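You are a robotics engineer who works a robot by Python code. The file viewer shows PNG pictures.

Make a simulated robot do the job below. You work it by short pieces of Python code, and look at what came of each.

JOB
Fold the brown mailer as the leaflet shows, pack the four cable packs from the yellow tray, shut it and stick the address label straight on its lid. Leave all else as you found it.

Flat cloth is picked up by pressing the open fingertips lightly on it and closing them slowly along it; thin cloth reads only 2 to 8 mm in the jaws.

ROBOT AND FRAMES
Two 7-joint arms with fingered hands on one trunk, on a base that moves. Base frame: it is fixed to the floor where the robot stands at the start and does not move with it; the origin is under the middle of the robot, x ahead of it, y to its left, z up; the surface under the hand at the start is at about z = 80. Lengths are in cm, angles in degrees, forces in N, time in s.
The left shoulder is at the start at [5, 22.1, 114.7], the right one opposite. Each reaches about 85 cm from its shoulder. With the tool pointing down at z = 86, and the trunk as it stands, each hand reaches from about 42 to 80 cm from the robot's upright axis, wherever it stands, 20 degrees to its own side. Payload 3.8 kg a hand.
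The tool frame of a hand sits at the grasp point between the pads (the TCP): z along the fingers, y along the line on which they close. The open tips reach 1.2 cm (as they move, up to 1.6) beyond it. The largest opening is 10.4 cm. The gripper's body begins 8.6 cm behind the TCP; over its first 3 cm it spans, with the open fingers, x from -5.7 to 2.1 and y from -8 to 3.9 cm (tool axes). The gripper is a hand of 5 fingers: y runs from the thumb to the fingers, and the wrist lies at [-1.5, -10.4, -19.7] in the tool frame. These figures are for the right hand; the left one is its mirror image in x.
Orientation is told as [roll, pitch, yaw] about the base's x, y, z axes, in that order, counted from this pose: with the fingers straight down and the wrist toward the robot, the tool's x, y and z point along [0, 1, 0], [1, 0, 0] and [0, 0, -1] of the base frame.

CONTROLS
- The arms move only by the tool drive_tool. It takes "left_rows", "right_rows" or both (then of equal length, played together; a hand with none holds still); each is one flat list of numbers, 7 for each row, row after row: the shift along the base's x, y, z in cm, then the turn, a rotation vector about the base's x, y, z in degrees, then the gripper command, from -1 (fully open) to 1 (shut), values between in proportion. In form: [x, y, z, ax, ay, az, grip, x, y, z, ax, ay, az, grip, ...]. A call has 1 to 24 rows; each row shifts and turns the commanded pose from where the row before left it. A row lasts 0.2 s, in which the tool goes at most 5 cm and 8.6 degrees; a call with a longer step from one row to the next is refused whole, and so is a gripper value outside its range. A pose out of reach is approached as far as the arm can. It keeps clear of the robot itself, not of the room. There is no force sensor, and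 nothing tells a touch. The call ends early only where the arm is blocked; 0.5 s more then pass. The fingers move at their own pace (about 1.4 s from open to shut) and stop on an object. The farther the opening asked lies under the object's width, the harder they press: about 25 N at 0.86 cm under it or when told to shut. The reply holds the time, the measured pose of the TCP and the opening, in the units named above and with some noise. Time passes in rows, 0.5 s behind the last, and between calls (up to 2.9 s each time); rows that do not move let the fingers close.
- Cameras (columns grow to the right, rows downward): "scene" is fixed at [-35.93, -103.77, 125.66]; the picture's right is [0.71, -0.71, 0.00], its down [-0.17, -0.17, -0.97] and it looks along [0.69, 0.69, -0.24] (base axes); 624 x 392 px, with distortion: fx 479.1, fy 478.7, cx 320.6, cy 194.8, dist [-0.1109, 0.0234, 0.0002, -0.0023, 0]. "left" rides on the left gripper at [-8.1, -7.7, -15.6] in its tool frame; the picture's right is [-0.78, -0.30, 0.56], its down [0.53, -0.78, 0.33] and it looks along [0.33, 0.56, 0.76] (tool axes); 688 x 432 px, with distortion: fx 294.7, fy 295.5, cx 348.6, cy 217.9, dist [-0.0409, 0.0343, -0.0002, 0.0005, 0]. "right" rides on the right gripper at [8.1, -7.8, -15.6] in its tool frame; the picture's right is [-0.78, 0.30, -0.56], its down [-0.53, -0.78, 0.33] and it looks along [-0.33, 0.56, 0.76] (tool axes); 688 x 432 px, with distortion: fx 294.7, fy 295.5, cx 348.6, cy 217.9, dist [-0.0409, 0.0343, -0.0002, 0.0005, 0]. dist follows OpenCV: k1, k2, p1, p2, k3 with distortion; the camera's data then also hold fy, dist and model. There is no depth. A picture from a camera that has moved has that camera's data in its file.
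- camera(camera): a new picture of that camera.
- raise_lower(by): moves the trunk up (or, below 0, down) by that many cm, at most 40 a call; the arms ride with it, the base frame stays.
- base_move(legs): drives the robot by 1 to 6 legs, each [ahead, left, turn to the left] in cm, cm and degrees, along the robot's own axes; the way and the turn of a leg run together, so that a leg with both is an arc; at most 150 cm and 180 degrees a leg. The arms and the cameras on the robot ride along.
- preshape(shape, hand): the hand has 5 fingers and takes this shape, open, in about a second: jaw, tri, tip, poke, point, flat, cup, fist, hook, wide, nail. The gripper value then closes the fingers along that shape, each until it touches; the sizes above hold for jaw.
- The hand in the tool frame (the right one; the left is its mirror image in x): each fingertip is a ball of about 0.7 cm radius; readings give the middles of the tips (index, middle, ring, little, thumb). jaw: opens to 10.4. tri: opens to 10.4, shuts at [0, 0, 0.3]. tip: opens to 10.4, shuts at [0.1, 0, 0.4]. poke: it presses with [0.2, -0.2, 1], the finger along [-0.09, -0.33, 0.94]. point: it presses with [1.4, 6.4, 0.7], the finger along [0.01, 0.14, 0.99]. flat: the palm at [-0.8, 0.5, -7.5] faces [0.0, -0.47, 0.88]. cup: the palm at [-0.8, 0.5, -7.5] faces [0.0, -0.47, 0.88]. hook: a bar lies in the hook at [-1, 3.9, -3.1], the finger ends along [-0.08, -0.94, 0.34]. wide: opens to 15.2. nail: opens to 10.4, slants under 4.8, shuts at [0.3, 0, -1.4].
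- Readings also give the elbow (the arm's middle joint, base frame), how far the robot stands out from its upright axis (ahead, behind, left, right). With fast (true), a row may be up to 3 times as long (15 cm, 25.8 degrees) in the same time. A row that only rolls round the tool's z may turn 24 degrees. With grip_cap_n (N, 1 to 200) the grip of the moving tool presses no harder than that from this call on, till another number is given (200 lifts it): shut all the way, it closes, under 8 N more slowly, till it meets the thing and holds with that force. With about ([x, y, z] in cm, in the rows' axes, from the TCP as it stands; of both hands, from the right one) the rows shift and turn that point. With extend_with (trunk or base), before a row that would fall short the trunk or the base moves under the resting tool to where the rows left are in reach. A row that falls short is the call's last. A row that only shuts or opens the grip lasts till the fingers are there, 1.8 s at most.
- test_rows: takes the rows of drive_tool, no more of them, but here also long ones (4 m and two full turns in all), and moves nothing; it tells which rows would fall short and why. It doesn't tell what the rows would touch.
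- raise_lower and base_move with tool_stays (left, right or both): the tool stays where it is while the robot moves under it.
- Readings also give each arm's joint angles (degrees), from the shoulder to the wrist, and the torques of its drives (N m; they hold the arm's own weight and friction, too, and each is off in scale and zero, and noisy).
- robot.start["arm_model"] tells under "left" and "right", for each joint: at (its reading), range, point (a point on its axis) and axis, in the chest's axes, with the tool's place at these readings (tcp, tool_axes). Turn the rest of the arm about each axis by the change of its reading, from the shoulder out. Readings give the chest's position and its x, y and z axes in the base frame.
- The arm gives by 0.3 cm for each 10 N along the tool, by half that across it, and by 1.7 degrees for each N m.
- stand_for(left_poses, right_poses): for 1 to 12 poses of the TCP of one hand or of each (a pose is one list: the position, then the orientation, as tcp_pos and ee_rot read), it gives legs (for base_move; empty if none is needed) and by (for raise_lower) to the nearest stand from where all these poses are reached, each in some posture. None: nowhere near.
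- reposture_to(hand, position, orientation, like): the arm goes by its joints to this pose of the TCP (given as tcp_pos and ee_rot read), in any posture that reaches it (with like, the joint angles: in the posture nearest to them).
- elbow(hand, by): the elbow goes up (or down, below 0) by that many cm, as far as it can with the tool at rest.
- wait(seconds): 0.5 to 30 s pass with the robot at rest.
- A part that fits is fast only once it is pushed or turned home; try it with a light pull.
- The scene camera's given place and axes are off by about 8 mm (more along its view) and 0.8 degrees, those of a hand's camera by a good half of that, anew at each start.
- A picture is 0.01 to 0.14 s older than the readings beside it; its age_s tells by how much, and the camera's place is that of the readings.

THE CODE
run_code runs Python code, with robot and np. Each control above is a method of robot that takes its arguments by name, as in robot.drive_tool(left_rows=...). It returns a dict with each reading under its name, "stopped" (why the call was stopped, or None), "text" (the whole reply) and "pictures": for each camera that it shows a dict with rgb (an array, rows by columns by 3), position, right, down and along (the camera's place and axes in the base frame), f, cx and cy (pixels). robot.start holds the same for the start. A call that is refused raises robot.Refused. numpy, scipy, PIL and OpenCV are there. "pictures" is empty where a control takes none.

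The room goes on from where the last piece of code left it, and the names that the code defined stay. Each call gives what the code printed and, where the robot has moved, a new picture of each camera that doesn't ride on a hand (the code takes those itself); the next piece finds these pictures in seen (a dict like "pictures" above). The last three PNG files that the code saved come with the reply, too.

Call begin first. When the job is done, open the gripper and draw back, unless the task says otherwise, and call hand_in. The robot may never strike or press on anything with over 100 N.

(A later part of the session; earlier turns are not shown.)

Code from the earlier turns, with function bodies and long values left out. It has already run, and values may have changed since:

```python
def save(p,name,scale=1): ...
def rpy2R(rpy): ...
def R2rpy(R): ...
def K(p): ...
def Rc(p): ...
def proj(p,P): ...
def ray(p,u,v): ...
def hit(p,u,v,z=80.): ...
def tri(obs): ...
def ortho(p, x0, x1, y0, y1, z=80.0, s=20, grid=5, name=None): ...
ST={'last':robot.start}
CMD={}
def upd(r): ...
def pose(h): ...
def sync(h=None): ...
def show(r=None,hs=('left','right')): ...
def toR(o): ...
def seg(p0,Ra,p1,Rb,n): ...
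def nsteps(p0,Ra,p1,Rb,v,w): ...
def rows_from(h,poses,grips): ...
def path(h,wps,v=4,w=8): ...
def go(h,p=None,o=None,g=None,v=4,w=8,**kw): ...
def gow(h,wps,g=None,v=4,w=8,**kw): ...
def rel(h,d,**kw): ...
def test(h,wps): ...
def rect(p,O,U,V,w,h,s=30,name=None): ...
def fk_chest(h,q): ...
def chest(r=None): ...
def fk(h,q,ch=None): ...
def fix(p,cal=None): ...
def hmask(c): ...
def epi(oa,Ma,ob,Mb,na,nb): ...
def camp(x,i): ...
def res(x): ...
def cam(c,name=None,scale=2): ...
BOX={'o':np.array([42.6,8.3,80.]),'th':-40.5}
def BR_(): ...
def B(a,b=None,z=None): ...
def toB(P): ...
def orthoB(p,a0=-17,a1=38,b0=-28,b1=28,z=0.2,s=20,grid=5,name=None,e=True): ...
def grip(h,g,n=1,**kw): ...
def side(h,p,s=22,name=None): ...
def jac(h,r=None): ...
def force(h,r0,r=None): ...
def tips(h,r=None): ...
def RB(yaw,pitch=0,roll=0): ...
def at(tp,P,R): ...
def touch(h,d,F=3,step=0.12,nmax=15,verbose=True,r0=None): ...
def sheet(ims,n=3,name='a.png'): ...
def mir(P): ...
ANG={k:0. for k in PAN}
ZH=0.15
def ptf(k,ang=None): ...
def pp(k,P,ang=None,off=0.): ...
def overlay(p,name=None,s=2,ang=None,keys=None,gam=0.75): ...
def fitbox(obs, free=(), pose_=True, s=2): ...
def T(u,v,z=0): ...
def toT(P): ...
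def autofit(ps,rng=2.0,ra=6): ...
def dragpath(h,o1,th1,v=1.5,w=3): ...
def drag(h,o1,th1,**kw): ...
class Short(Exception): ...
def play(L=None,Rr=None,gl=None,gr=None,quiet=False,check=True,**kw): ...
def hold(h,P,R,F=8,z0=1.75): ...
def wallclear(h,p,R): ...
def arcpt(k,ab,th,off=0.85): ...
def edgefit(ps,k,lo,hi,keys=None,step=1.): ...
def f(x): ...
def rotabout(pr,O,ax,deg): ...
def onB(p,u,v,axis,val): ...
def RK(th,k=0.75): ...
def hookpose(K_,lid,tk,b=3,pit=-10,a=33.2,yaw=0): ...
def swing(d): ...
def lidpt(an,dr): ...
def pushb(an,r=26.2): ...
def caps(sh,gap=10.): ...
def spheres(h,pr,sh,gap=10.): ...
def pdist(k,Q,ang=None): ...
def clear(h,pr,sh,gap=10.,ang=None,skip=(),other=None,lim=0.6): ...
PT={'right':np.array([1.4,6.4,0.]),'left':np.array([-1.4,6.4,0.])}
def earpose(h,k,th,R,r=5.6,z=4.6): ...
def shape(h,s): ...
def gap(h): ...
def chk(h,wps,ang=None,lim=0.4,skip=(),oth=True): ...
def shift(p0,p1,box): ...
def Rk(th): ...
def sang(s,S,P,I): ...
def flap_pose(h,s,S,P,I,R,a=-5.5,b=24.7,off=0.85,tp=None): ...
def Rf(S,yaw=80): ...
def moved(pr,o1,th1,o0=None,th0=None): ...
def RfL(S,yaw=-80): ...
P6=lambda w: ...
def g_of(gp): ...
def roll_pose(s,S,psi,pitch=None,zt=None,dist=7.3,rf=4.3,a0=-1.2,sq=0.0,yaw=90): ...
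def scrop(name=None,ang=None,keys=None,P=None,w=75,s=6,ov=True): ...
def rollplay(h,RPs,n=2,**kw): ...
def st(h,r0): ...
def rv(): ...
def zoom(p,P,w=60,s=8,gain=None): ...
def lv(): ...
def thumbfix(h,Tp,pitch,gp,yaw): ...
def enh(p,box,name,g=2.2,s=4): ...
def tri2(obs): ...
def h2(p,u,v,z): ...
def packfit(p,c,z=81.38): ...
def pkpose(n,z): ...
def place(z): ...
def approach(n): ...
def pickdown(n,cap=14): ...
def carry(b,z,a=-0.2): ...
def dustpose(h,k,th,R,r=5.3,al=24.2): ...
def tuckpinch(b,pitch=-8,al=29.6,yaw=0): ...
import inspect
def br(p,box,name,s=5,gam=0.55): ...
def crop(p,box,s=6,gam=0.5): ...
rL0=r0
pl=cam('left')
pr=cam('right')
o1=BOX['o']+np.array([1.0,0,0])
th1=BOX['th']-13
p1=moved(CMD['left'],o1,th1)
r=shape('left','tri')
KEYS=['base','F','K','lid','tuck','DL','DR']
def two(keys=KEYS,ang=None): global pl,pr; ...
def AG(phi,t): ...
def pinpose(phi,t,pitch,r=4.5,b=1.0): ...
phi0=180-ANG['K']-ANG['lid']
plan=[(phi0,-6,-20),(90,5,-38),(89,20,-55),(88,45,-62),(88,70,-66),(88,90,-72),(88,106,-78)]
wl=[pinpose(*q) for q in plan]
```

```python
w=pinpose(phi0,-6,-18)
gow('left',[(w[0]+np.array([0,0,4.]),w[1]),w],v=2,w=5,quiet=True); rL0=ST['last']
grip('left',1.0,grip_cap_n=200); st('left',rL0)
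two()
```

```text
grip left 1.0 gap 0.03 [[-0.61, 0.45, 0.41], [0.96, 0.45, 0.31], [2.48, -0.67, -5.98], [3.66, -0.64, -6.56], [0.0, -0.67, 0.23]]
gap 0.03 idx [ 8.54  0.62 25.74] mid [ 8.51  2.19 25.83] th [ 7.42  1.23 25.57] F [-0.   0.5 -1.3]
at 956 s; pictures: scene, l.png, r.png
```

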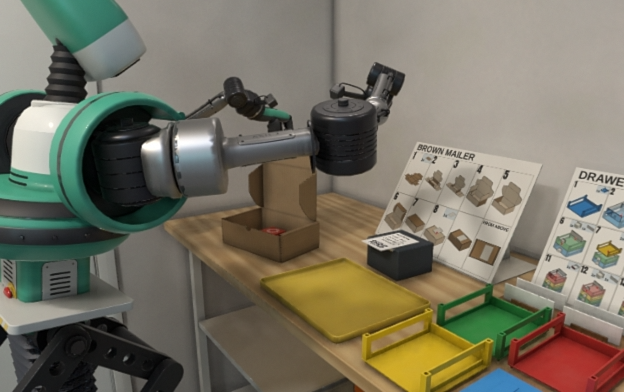

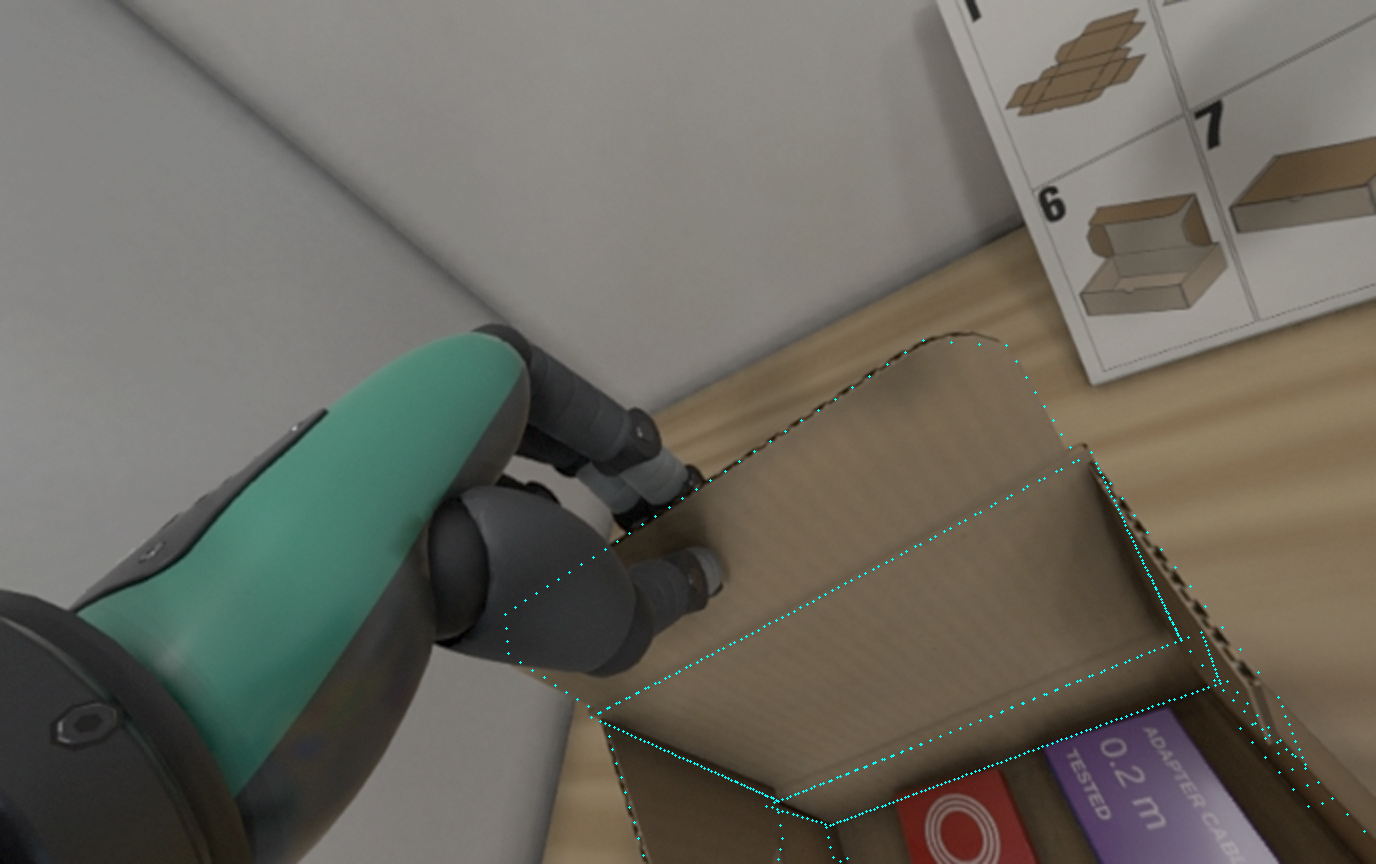

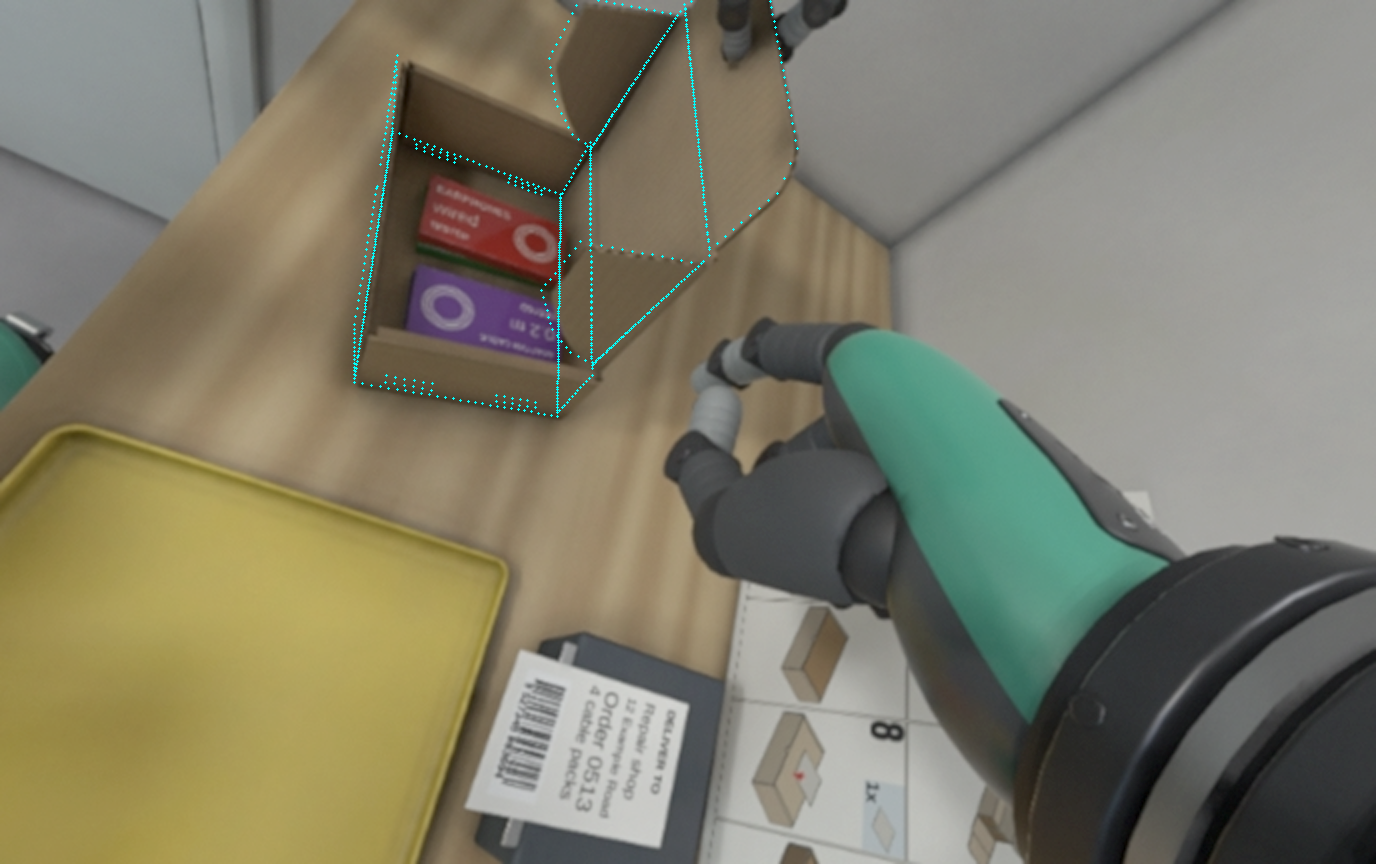

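```python
fitbox([(pr,'base',(-7.35,-11.4),360,385),(pr,'base',(7.35,-11.4),567,417),(pr,'F',(-14.3,-11),365,332),(pr,'F',(-14.3,11),406,63),(pr,'K',(14.2,-11.3),602,380),(pr,'lid',(28.1,-10.2),717,257),
        (pl,'lid',(28.1,-10.2),1086,445),(pl,'lid',(28.1,10.2),591,717)],free=('lid',))
ANG['tuck']=0
phi0=180-ANG['K']-ANG['lid']; print(phi0, toB(pinpose(phi0,0,-18)[0]), toB(CMD['left'][0]))
touch('left',[0,0,-1],F=4,step=0.1,nmax=5,verbose=False,r0=rL0); st('left',rL0)
def fold(q0,q1,n,dz=-0.15):
    ps=[]
    for i in range(1,n+1):
        q=np.array(q0,float)+(np.array(q1,float)-np.array(q0,float))*i/n; w=pinpose(*q); ps.append((w[0]+np.array([0,0,dz]),w[1]))
    play(L=ps,quiet=True); st('left',rL0); a=AG(*q1[:2]); ANG.update(a)
fold((phi0,0,-18),(91,22,-48),10)
two()
```

```text
box [40.96 -5.13 80.  ] 6.3 {'lid': np.float64(-2.2)} res [ 0.7  1.1  0.3  1.   1.2 -1.1 -1.4 -1.3 -0.6  0.5 -1.5  0.1 -0.2  0.1
  0.1 -0.9]
90.58934813415149 [ 7.01799448  1.         25.97667783] [ 7.45556094  1.02091795 25.92159498]
gap 0.02 idx [ 8.04  0.34 25.56] mid [ 7.95  1.96 25.59] th [ 6.85  1.02 25.32] F [1.2 0.3 4.7]
gap 0.02 idx [ 5.87  0.43 25.62] mid [ 5.76  2.05 25.6 ] th [ 4.94  1.09 24.83] F [ 0.7 -1.7  2.8]
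at 960 s; pictures: scene, l.png, r.png
```

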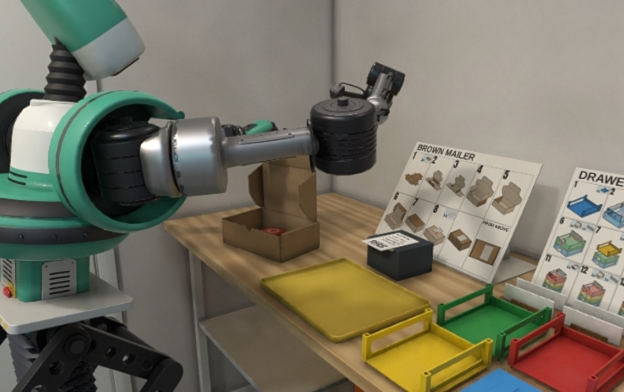

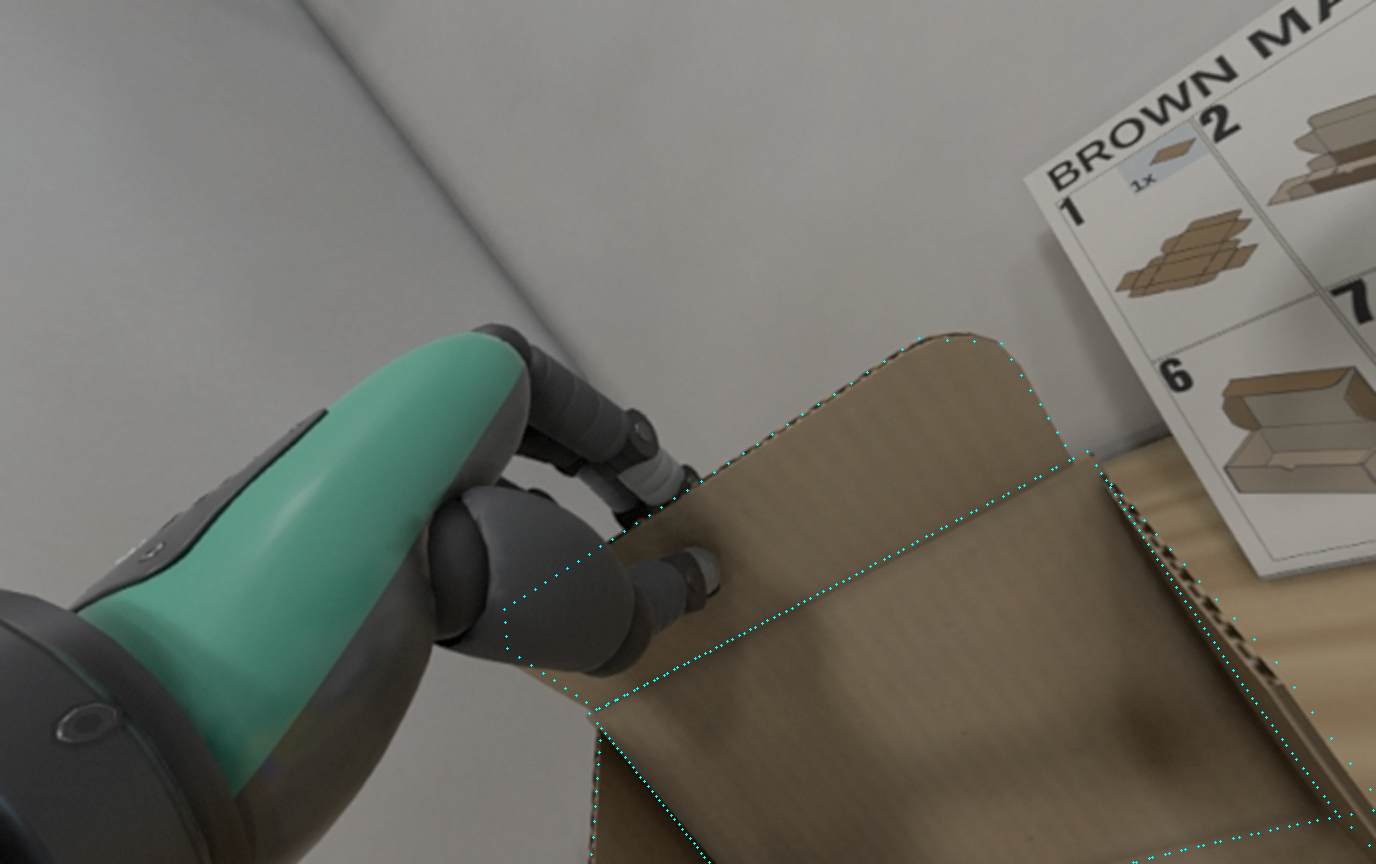

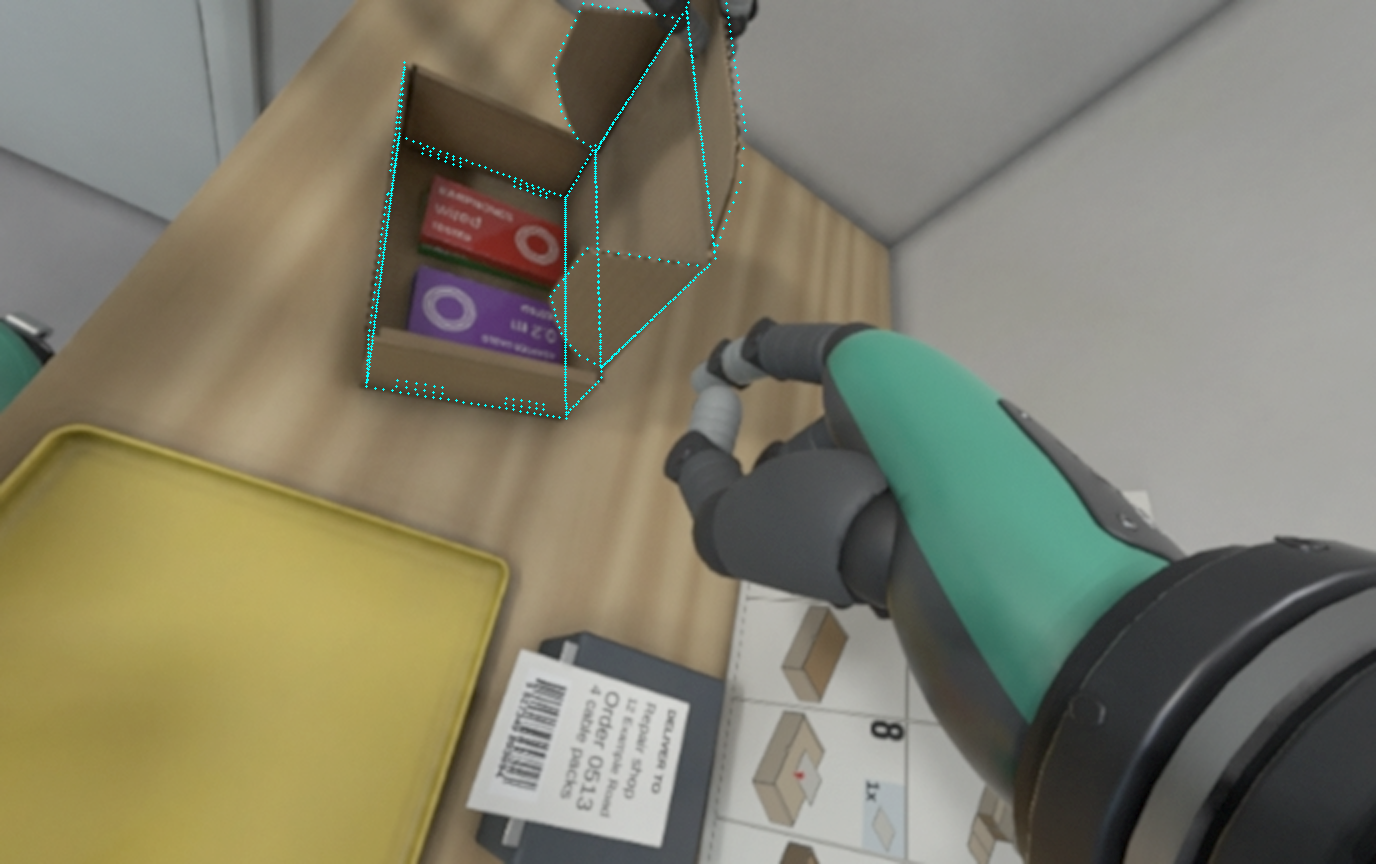

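```python
fold((91,22,-48),(90,55,-66),8)
fold((90,55,-66),(89,85,-80),7)
show(hs=('left',)); print(toT(ST['last']['left_elbow']))
two()
```

```text
gap 0.02 idx [ 3.11  0.47 24.67] mid [ 3.24  1.84 24.62] th [ 2.48  1.23 23.65] F [10.6 -3.1 11.4]
gap 0.03 idx [ 2.3   0.43 22.22] mid [ 2.28  2.04 22.19] th [ 1.84  1.18 21.03] F [13. -4.  9.]
t 964.0 stopped None
  left [42.61, -3.81, 101.75] [0.1, -80.3, 6.0] gap 0.03 err [-0.05  0.13  0.42] q [45.2, 38.2, -62.9, 108.7, -70.1, -63.0, 102.1] elb [0.32, 20.68, 95.3]
[-26.28848553  16.89801256  15.3       ]
at 964 s; pictures: scene, l.png, r.png
```

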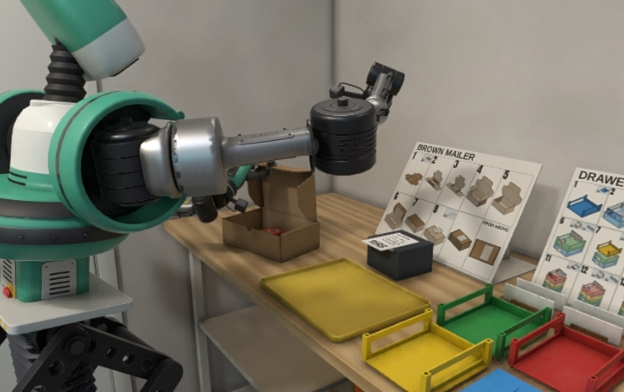

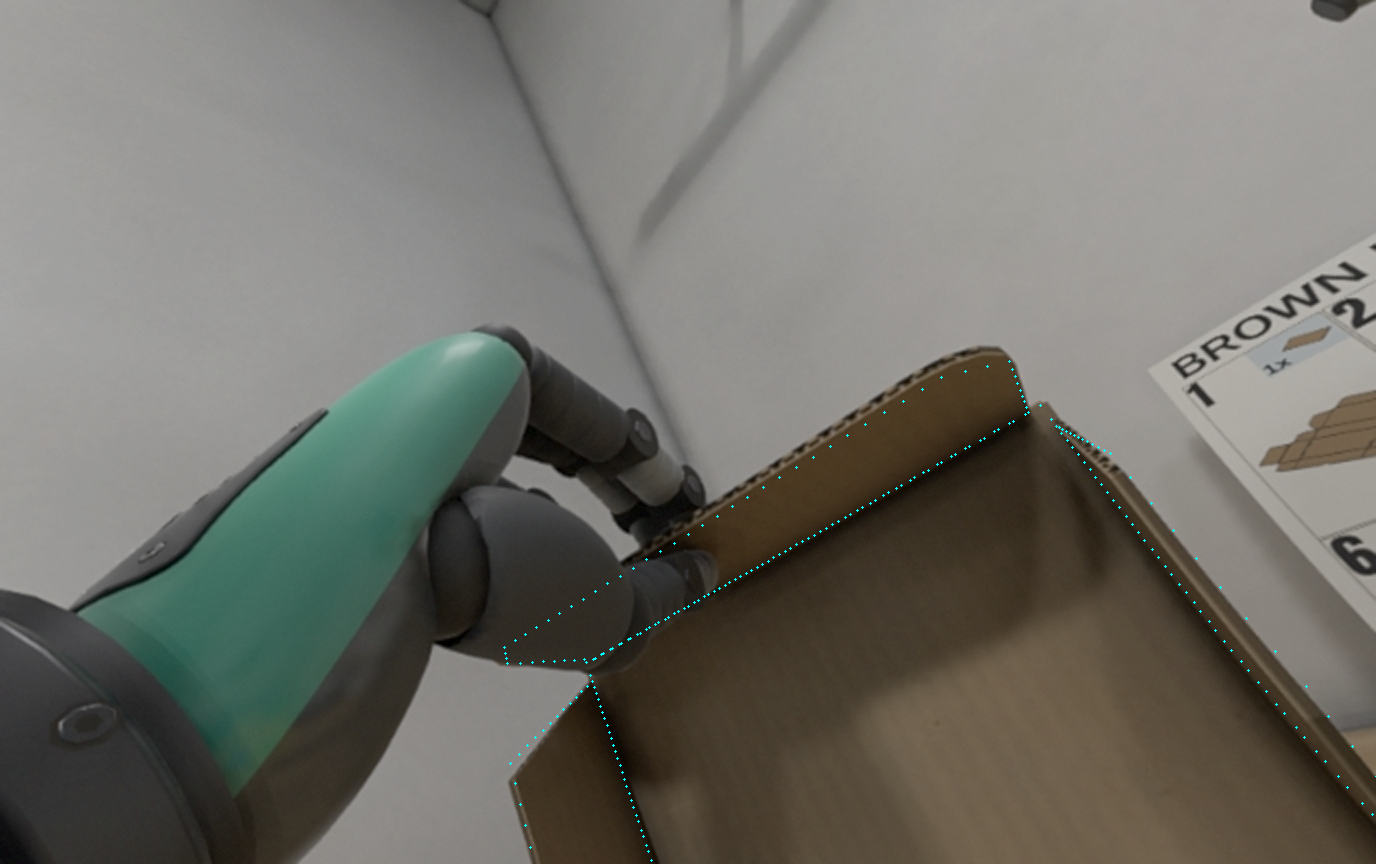

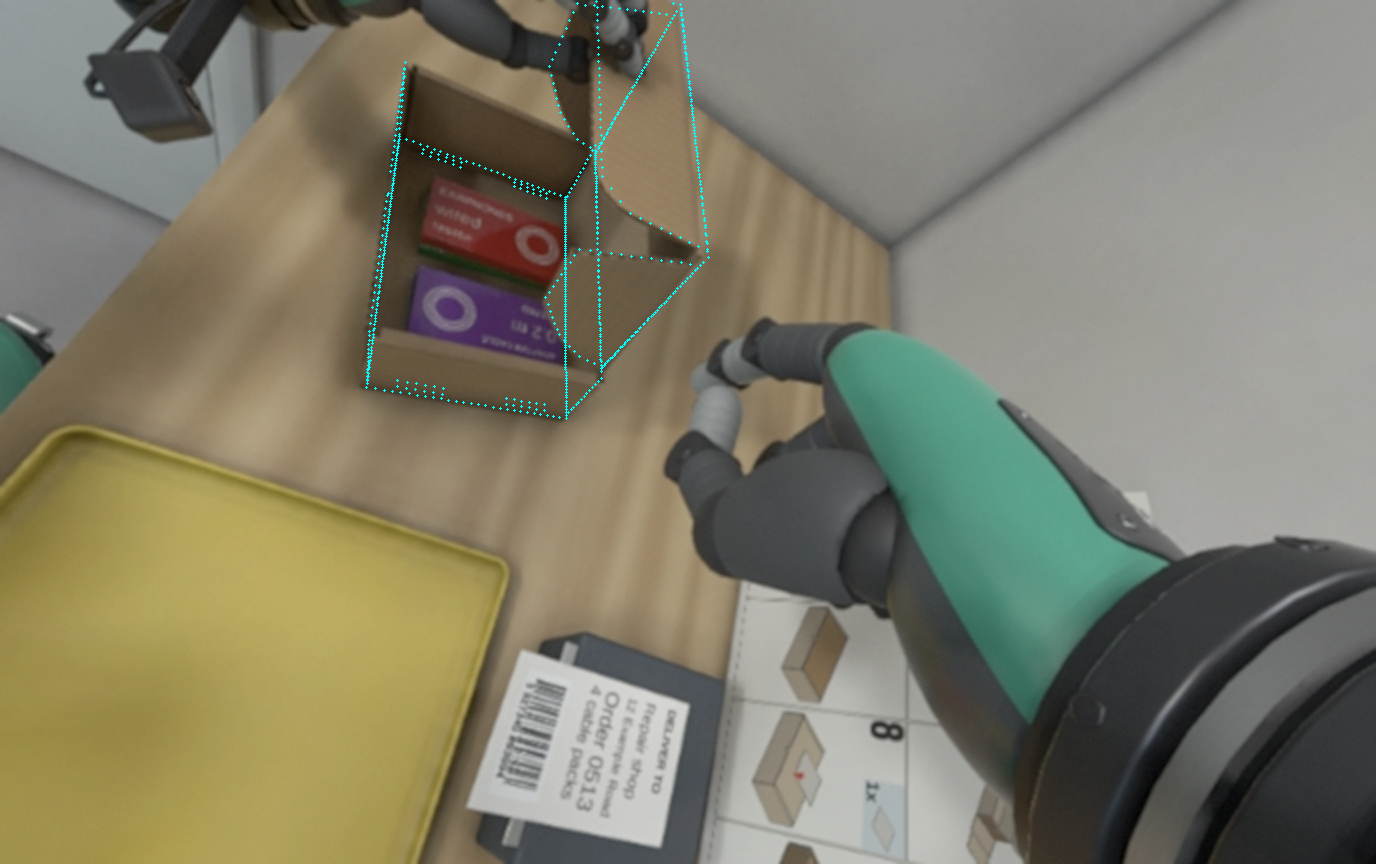

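```python
print(clear('left',pinpose(89,104,-86),'jaw',0,AG(89,100),lim=2))
fold((89,85,-80),(89,104,-86),5)
pr=cam('right'); overlay(pr,'r0.png',keys=KEYS,ang=AG(89,100))
fold((89,104,-86),(89,62,-70),8,dz=0)
grip('left',g_of(3.0))
two()
```

```text
{'idx/tuck': -0.5, 'thumb/tuck': 0.0, 'fing/tuck': -0.5}
gap 0.02 idx [ 2.14  0.23 20.9 ] mid [ 2.02  2.12 20.89] th [ 1.92  1.05 19.61] F [11.3 -4.3 11.7]
gap 0.02 idx [ 3.020e+00 -1.000e-02  2.348e+01] mid [ 3.03  2.27 23.58] th [ 2.47  1.16 22.47] F [14.5 -5.5  1.7]
grip left 0.41463414634146334 gap 3.07 [[-0.9, 2.23, 0.32], [0.89, 2.2, 0.37], [2.58, -0.76, -5.66], [3.6, -0.82, -6.3], [0.02, -2.36, 0.25]]
at 969 s; pictures: scene, r0.png, l.png, r.png
```

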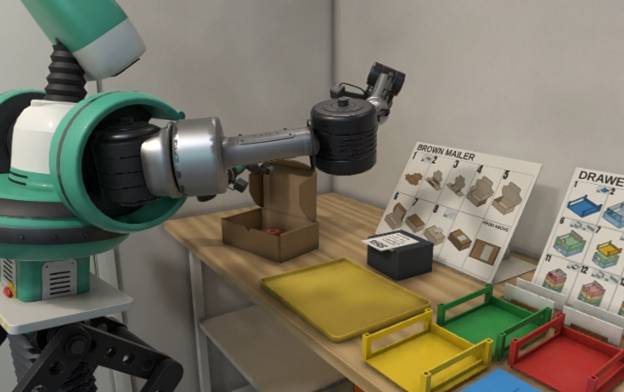

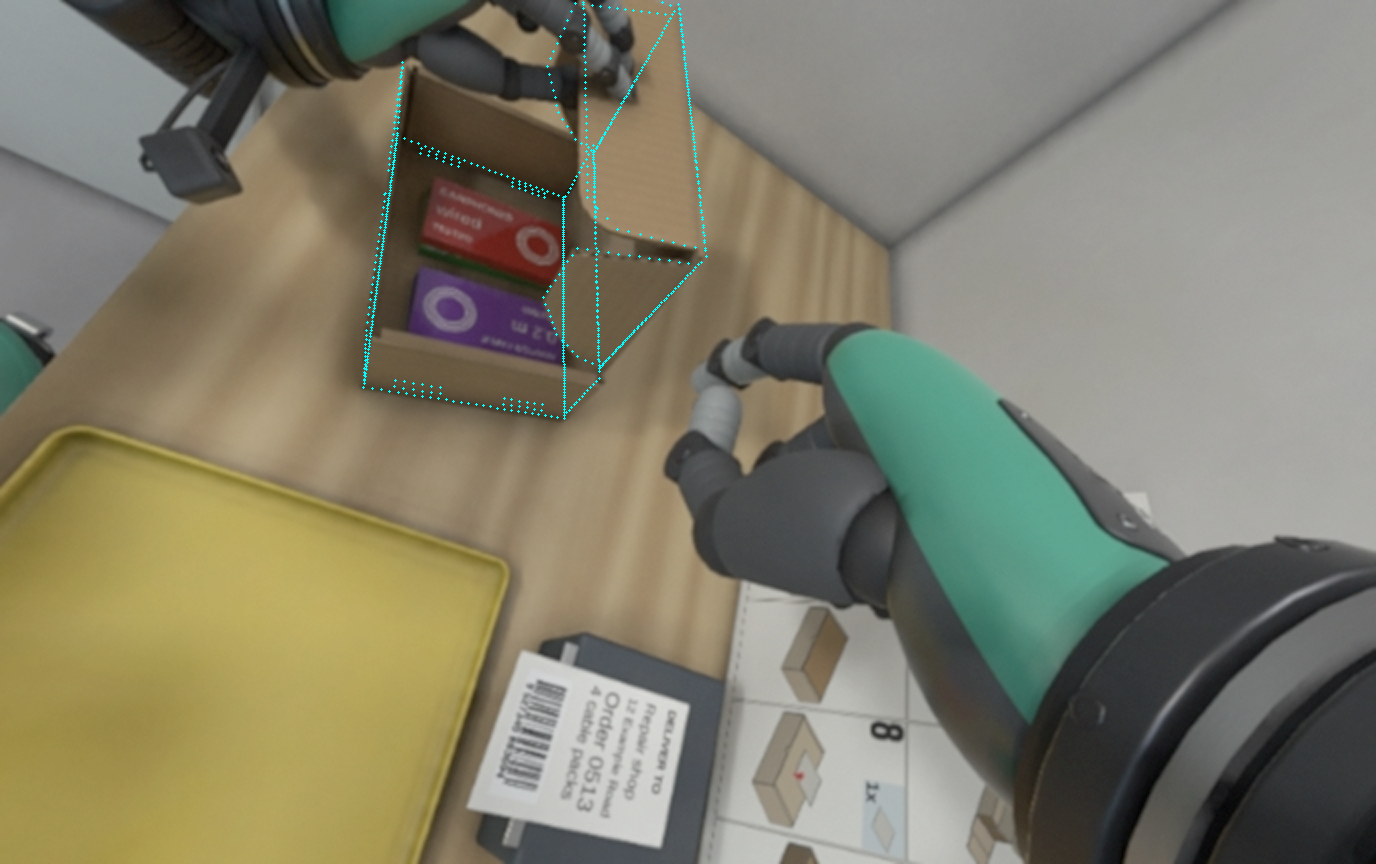

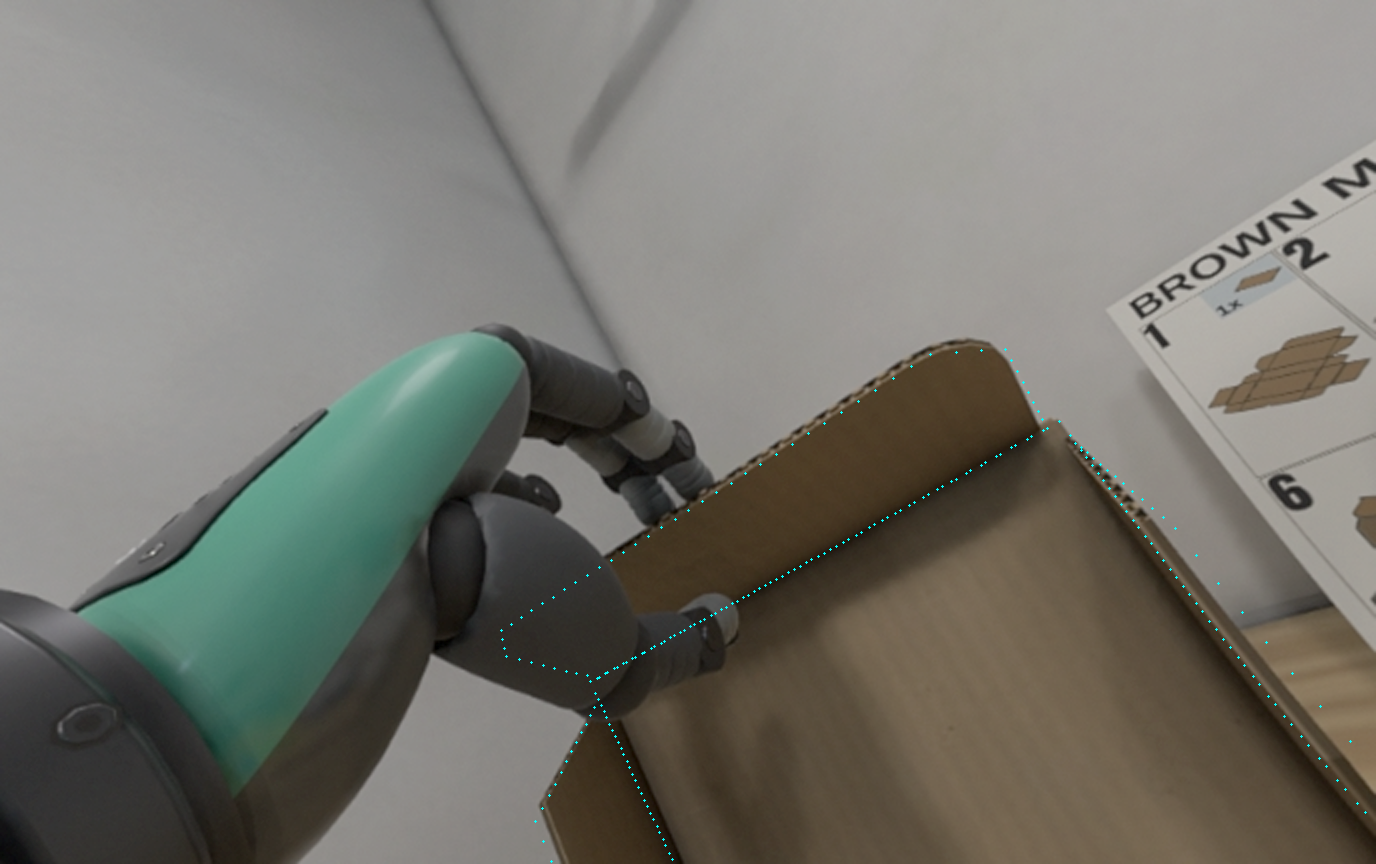

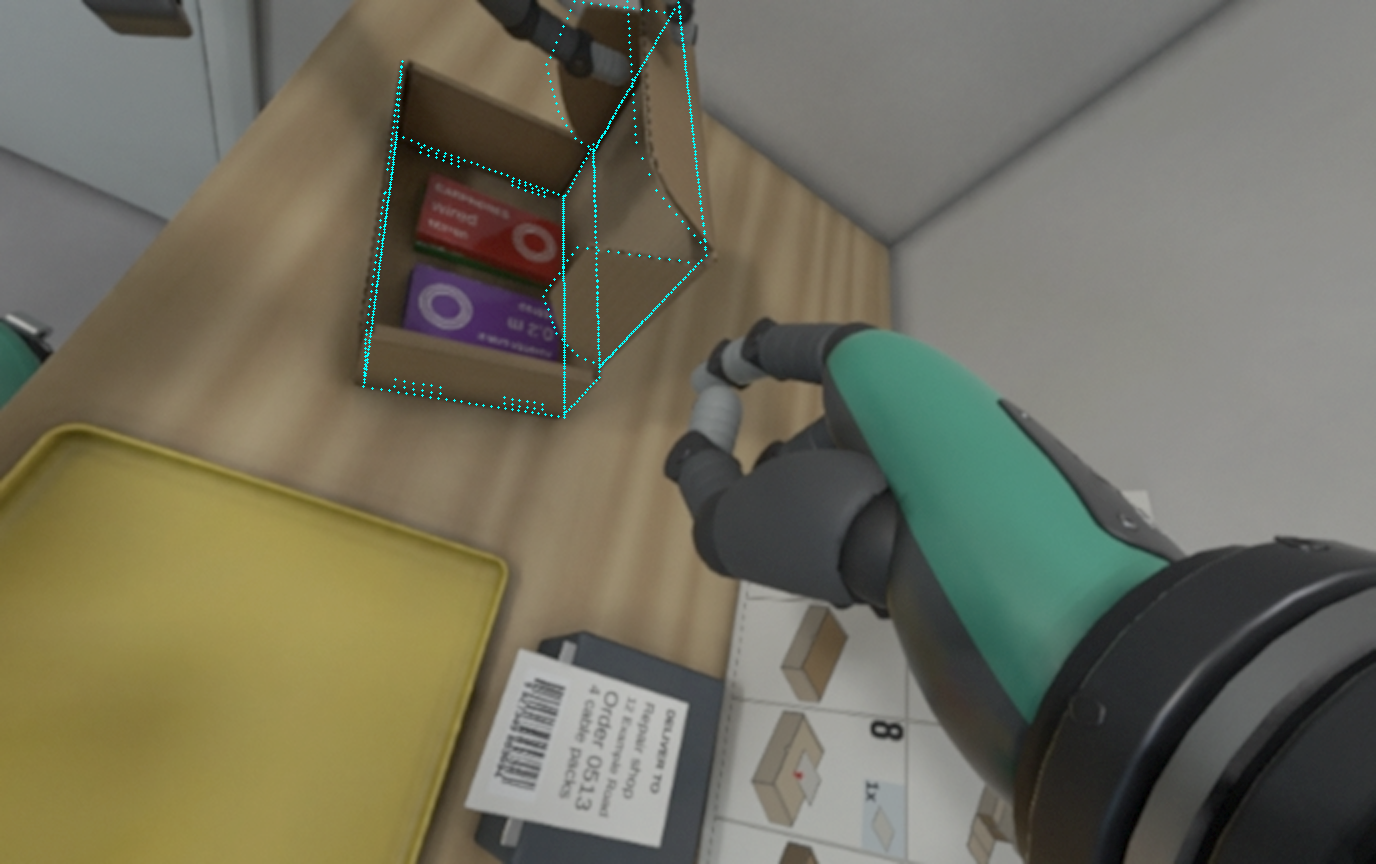

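```python
ANG['tuck']=58; ANG['lid']=-2
p,Rl=CMD['left']
wl=[(p-Rl[:,2]*5,Rl),(p-Rl[:,2]*5+np.array([0,0,6.]),RB(0,-50)),(B(3,-1,31),RB(0,-8))]
chk('left',wl,lim=0.5)
gow('left',wl,v=3,w=7)
shape('left','jaw'); grip('left',g_of(4.0))
two()
```

```text
clear left {'idx/tuck': 0.4, 'fing/tuck': 0.4}
t 972.1 stopped None
  left [44.11, -5.58, 110.99] [0.1, -7.8, 6.2] gap 3.08 err [ 0.06  0.21 -0.01] q [81.1, 16.6, -40.3, 89.8, 29.7, -101.7, 39.8] elb [13.41, 12.38, 107.54]
grip left 0.21951219512195108 gap 4.04 [[-0.66, 2.69, 0.36], [1.11, 2.85, 0.41], [2.73, 2.75, 0.05], [4.35, 2.99, -1.25], [0.02, -2.84, 0.23]]
at 975 s; pictures: scene, l.png, r.png
```

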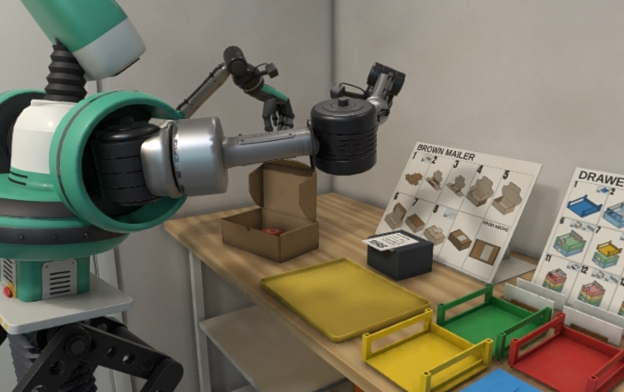

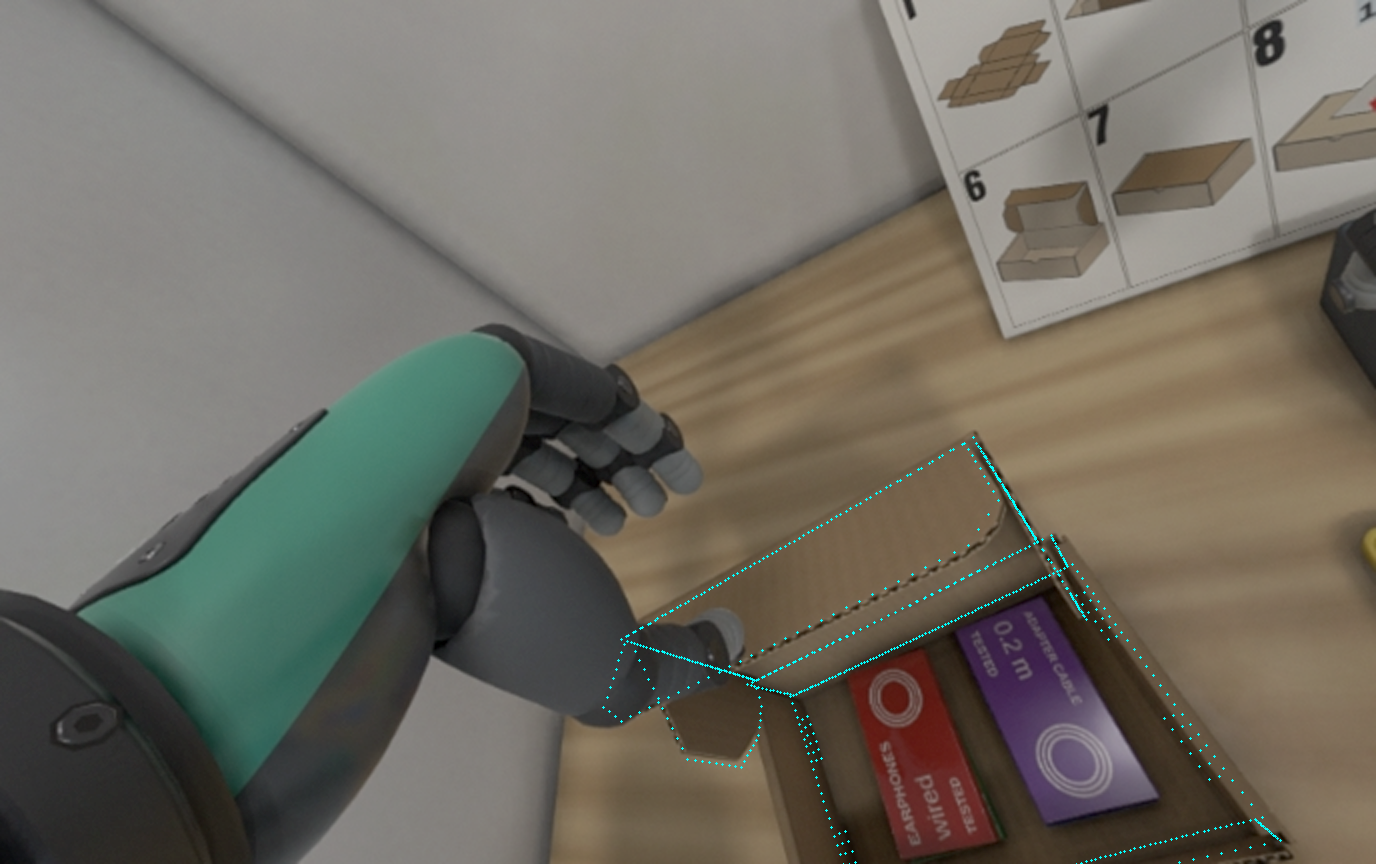

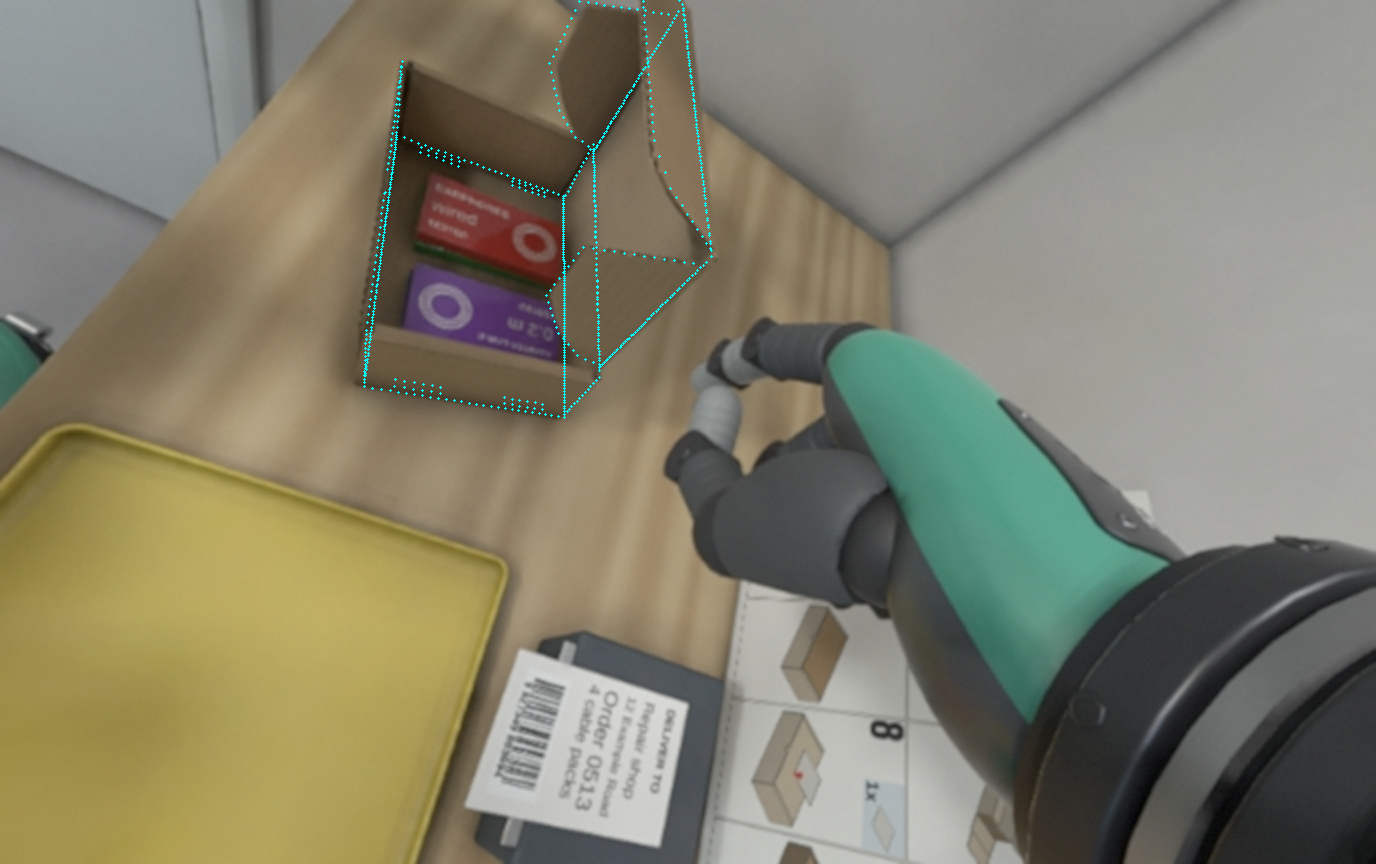

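```python
fitbox([(pr,'base',(-7.35,-11.4),359,384),(pr,'base',(7.35,-11.4),564,417),(pr,'F',(-14.3,-11),363,326),(pr,'F',(-14.3,11),404,60),(pr,'K',(14.2,-11.3),598,378),(pr,'lid',(28.1,-10.2),716,257),
        (pl,'lid',(28.1,-10.2),976,433),(pl,'K',(14.2,-11.3),1059,537),(pl,'F',(-14.3,-11),1290,849),(pl,'DL',(25.3,16.4),686,752)],free=('lid','F','DL'))
THL=np.array([0.02,-2.84,0.25]); BT=-1.5
def cl(phi,t,pitch,r0=4.6,b=None):
    b=BT if b is None else b
    r=r0-0.7*np.radians((32-(phi-t))+(pitch+5)); R=RB(0,pitch)
    return at(THL,B(pp('tuck',(28.1+r,b),AG(phi,t),off=-0.85)[0]),R),R
plan=[(90,58,-5),(80,61,-5),(70,66,-5),(62,71,-5),(55,77,-7),(45,89,-13),(35,100,-20),(30,104,-24),(22,104,-30)]
Rb=RB(95); Bp=(at(PT['right'],B(8.15,BT-0.5,4.0),Rb),Rb)
for q in plan:
    w=cl(*q); print(q,toB(w[0]).round(1),clear('left',w,'jaw',4,AG(*q[:2]),other=(Bp,'point',0),lim=1.0), clear('right',Bp,'point',0,AG(*q[:2]),lim=1.0))
print(test('left',[cl(*q) for q in plan]))
print(PT['right'],toB(Bp[0]))
print(test('right',[(B(10,-24,16),RB(80)),(B(12,-16,7),Rb),(Bp[0]+BR_()@np.array([1.5,0,0.]),Rb),Bp]))
```

```text
box [40.88 -5.18 80.  ] 5.7 {'lid': np.float64(-3.4), 'F': np.float64(84.0), 'DL': np.float64(98.6)} res [-1.1  1.   0.1  1.4 -1.3  0.9 -1.5 -0.1 -0.6  1.8 -1.1  1.  -1.2  0.3
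  0.2 -1.2 -2.2  0.3 -0.  -0. ]
(90, 58, -5) [ 6.3 -1.5 24.8] {'thumb/tuck': -0.0} {'idx/K': 0.2, 'thumb/K': 0.0, 'palm/lid': 0.7, 'idx/lid': 0.6, 'thumb/lid': 0.3, 'thumb/DR': 0.7}
(80, 61, -5) [ 3.4 -1.5 23.6] {'thumb/tuck': -0.1} {'idx/K': 0.2, 'thumb/K': 0.0, 'idx/lid': 0.6, 'thumb/lid': 0.3, 'thumb/DR': 0.9}
(70, 66, -5) [ 0.8 -1.5 21.9] {'thumb/tuck': -0.1} {'idx/K': 0.2, 'thumb/K': 0.0, 'idx/lid': 0.6, 'thumb/lid': 0.3}
(62, 71, -5) [-0.9 -1.5 20.2] {'idx/lid': 0.5, 'fing/lid': 0.5, 'idx/tuck': 0.5, 'thumb/tuck': -0.1, 'fing/tuck': 0.5} {'idx/K': 0.2, 'thumb/K': 0.0, 'idx/lid': 0.6, 'thumb/lid': 0.3}
(55, 77, -7) [-2.2 -1.5 18.5] {'idx/lid': 0.2, 'fing/lid': 0.2, 'idx/tuck': 0.6, 'thumb/tuck': -0.2, 'fing/tuck': 0.6} {'idx/K': 0.2, 'thumb/K': 0.0, 'idx/lid': 0.6, 'thumb/lid': 0.3}
(45, 89, -13) [-3.5 -1.5 15.9] {'idx/lid': -0.0, 'fing/lid': -0.0, 'thumb/tuck': -0.2, 'fing/tuck': 1.0} {'idx/K': 0.2, 'thumb/K': 0.0, 'idx/lid': 0.6, 'thumb/lid': 0.3}
(35, 100, -20) [-4.1 -1.5 13.5] {'idx/lid': -0.1, 'fing/lid': -0.1, 'thumb/tuck': -0.2} {'idx/K': 0.2, 'thumb/K': 0.0, 'idx/lid': 0.6, 'thumb/lid': 0.3}
(30, 104, -24) [-4.4 -1.5 12.4] {'idx/lid': -0.2, 'fing/lid': -0.2, 'thumb/tuck': -0.2} {'idx/K': 0.2, 'thumb/K': 0.0, 'idx/lid': 0.6, 'thumb/lid': 0.3}
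(22, 104, -30) [-4.9 -1.5 10.7] {'idx/lid': -0.3, 'fing/lid': -0.3, 'thumb/tuck': -0.2} {'idx/K': 0.2, 'thumb/K': 0.0, 'idx/lid': 0.6, 'thumb/lid': 0.3}
every row is in reach
left fingertips at the last pose, as now bent (base frame): [[38.8, -7.4, 91.6], [38.7, -5.7, 91.6], [38.3, -4.1, 92.0], [37.8, -2.6, 93.1], [33.9, -7.3, 89.0]]
[1.4 6.4 0. ] [10.10246933 -8.25362803  4.        ]
right hand would fall short: row 1, 2, 3, 4 (row 1: the arm is stretched; short by 2.0 cm and 2.0 degrees; the last pose is in reach with the trunk moved by -15.0 cm; with extend_with the robot looks for a place from which the rows are in reach)
right fingertips at the last pose, as now bent (base frame): [[49.3, -6.9, 83.9], [52.9, -13.2, 89.6], [54.5, -13.2, 90.1], [55.7, -13.0, 90.6], [49.5, -10.0, 86.6]]
at 975 s; pictures: scene
```

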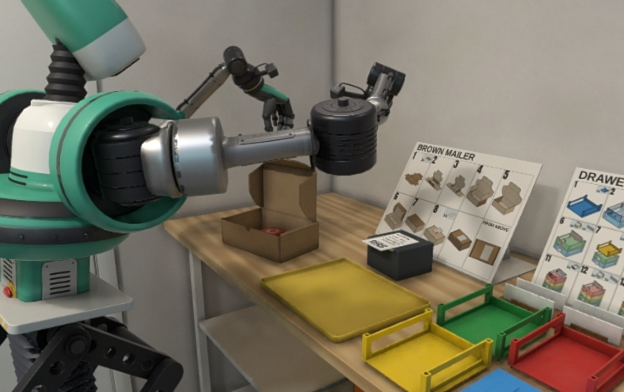

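```python
print([k for k in ST['last'] if 'left_' not in k and 'right_' not in k])
print(ST['last']['text'][-900:])
print('base now',toT([-16.8,-19.1,80]),'start',toT([0,0,80]))
```

```text
['stopped', 'text', 'time', "left joints allow a turn about the tool's z of", 'trunk travel left (down, up)', 'robot x, y, heading', 'stands out', 'chest position', 'chest axes', 'pictures']
.23]]
left_joint angles: [81.1, 16.6, -40.3, 89.9, 29.6, -101.6, 39.8]
left_joint torques: [16.51, 0.47, 5.73, 3.38, -0.38, 0.7, -0.02]
left_elbow: [13.39, 12.35, 107.98]
right_tcp_pos: [44.98, -31.25, 105.32]
right_ee_rot: [0.1, -0.1, 69.6]
right_finger_gap: 9.59
right_shape: point
right_fingertips: [[1.43, 6.23, -0.02], [-0.89, -0.69, -5.66], [-2.47, -1.04, -6.15], [-3.64, -1.14, -6.72], [1.79, 3.21, -2.67]]
right_joint angles: [104.6, 43.4, -81.2, 71.1, 112.1, -73.8, -37.1]
right_joint torques: [14.94, 0.07, 7.47, -0.51, 0.4, 0.54, 0.11]
right_elbow: [14.6, -56.55, 117.04]
left joints allow a turn about the tool's z of: [110.0, -90.0]
trunk travel left (down, up): [-22.1, 23.6]
robot x, y, heading: [-16.76, -19.12, 5.1]
stands out: [68.1, 36.9, 36.2, 46.9]
chest position: [-15.89, -19.05, 114.73]
chest axes: [[0.9855, 0.0866, -0.1462], [-0.0875, 0.9962, 0.0], [0.1456, 0.0127, 0.9893]]
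base now [-37.19434544 -25.0138595    0.        ] start [-23.47672981  -3.59244448   0.        ]
at 975 s; pictures: none, as the robot has not moved
```

```python
r=upd(robot.base_move(legs=[[7,0,0]])); sync(); show(); print(r['robot x, y, heading'])
print(test('right',[(B(10,-24,16),RB(80)),(B(12,-16,7),Rb),(Bp[0]+BR_()@np.array([1.5,0,0.]),Rb),Bp]))
print(test('left',[cl(*q) for q in plan]))
two()
```

```text
t 976.6 stopped None
  left [51.3, -5.08, 110.86] [0.1, -7.8, 6.3] gap 4.14 err [0. 0. 0.] q [81.1, 16.6, -40.3, 89.9, 29.6, -101.6, 39.9] elb [20.43, 12.8, 107.8]
  right [52.26, -30.59, 105.21] [0.1, -0.1, 69.6] gap 9.59 err [0. 0. 0.] q [104.6, 43.4, -81.2, 71.1, 112.1, -73.8, -37.1] elb [21.51, -55.8, 117.35]
[-9.98, -18.79, 4.8]
right hand would fall short: row 3 (row 3: the arm is stretched; short by 4.1 cm and 0.0 degrees; another posture of the arm reaches the last pose; with extend_with the robot looks for a place from which the rows are in reach)
right fingertips at the last pose, as now bent (base frame): [[49.0, -6.6, 84.1], [52.6, -12.9, 89.8], [54.2, -12.9, 90.3], [55.4, -12.7, 90.8], [49.2, -9.7, 86.8]]
every row is in reach
left fingertips at the last pose, as now bent (base frame): [[38.7, -7.5, 91.8], [38.5, -5.8, 91.8], [38.2, -4.2, 92.1], [37.6, -2.7, 93.3], [33.7, -7.4, 89.0]]
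at 977 s; pictures: scene, l.png, r.png
```

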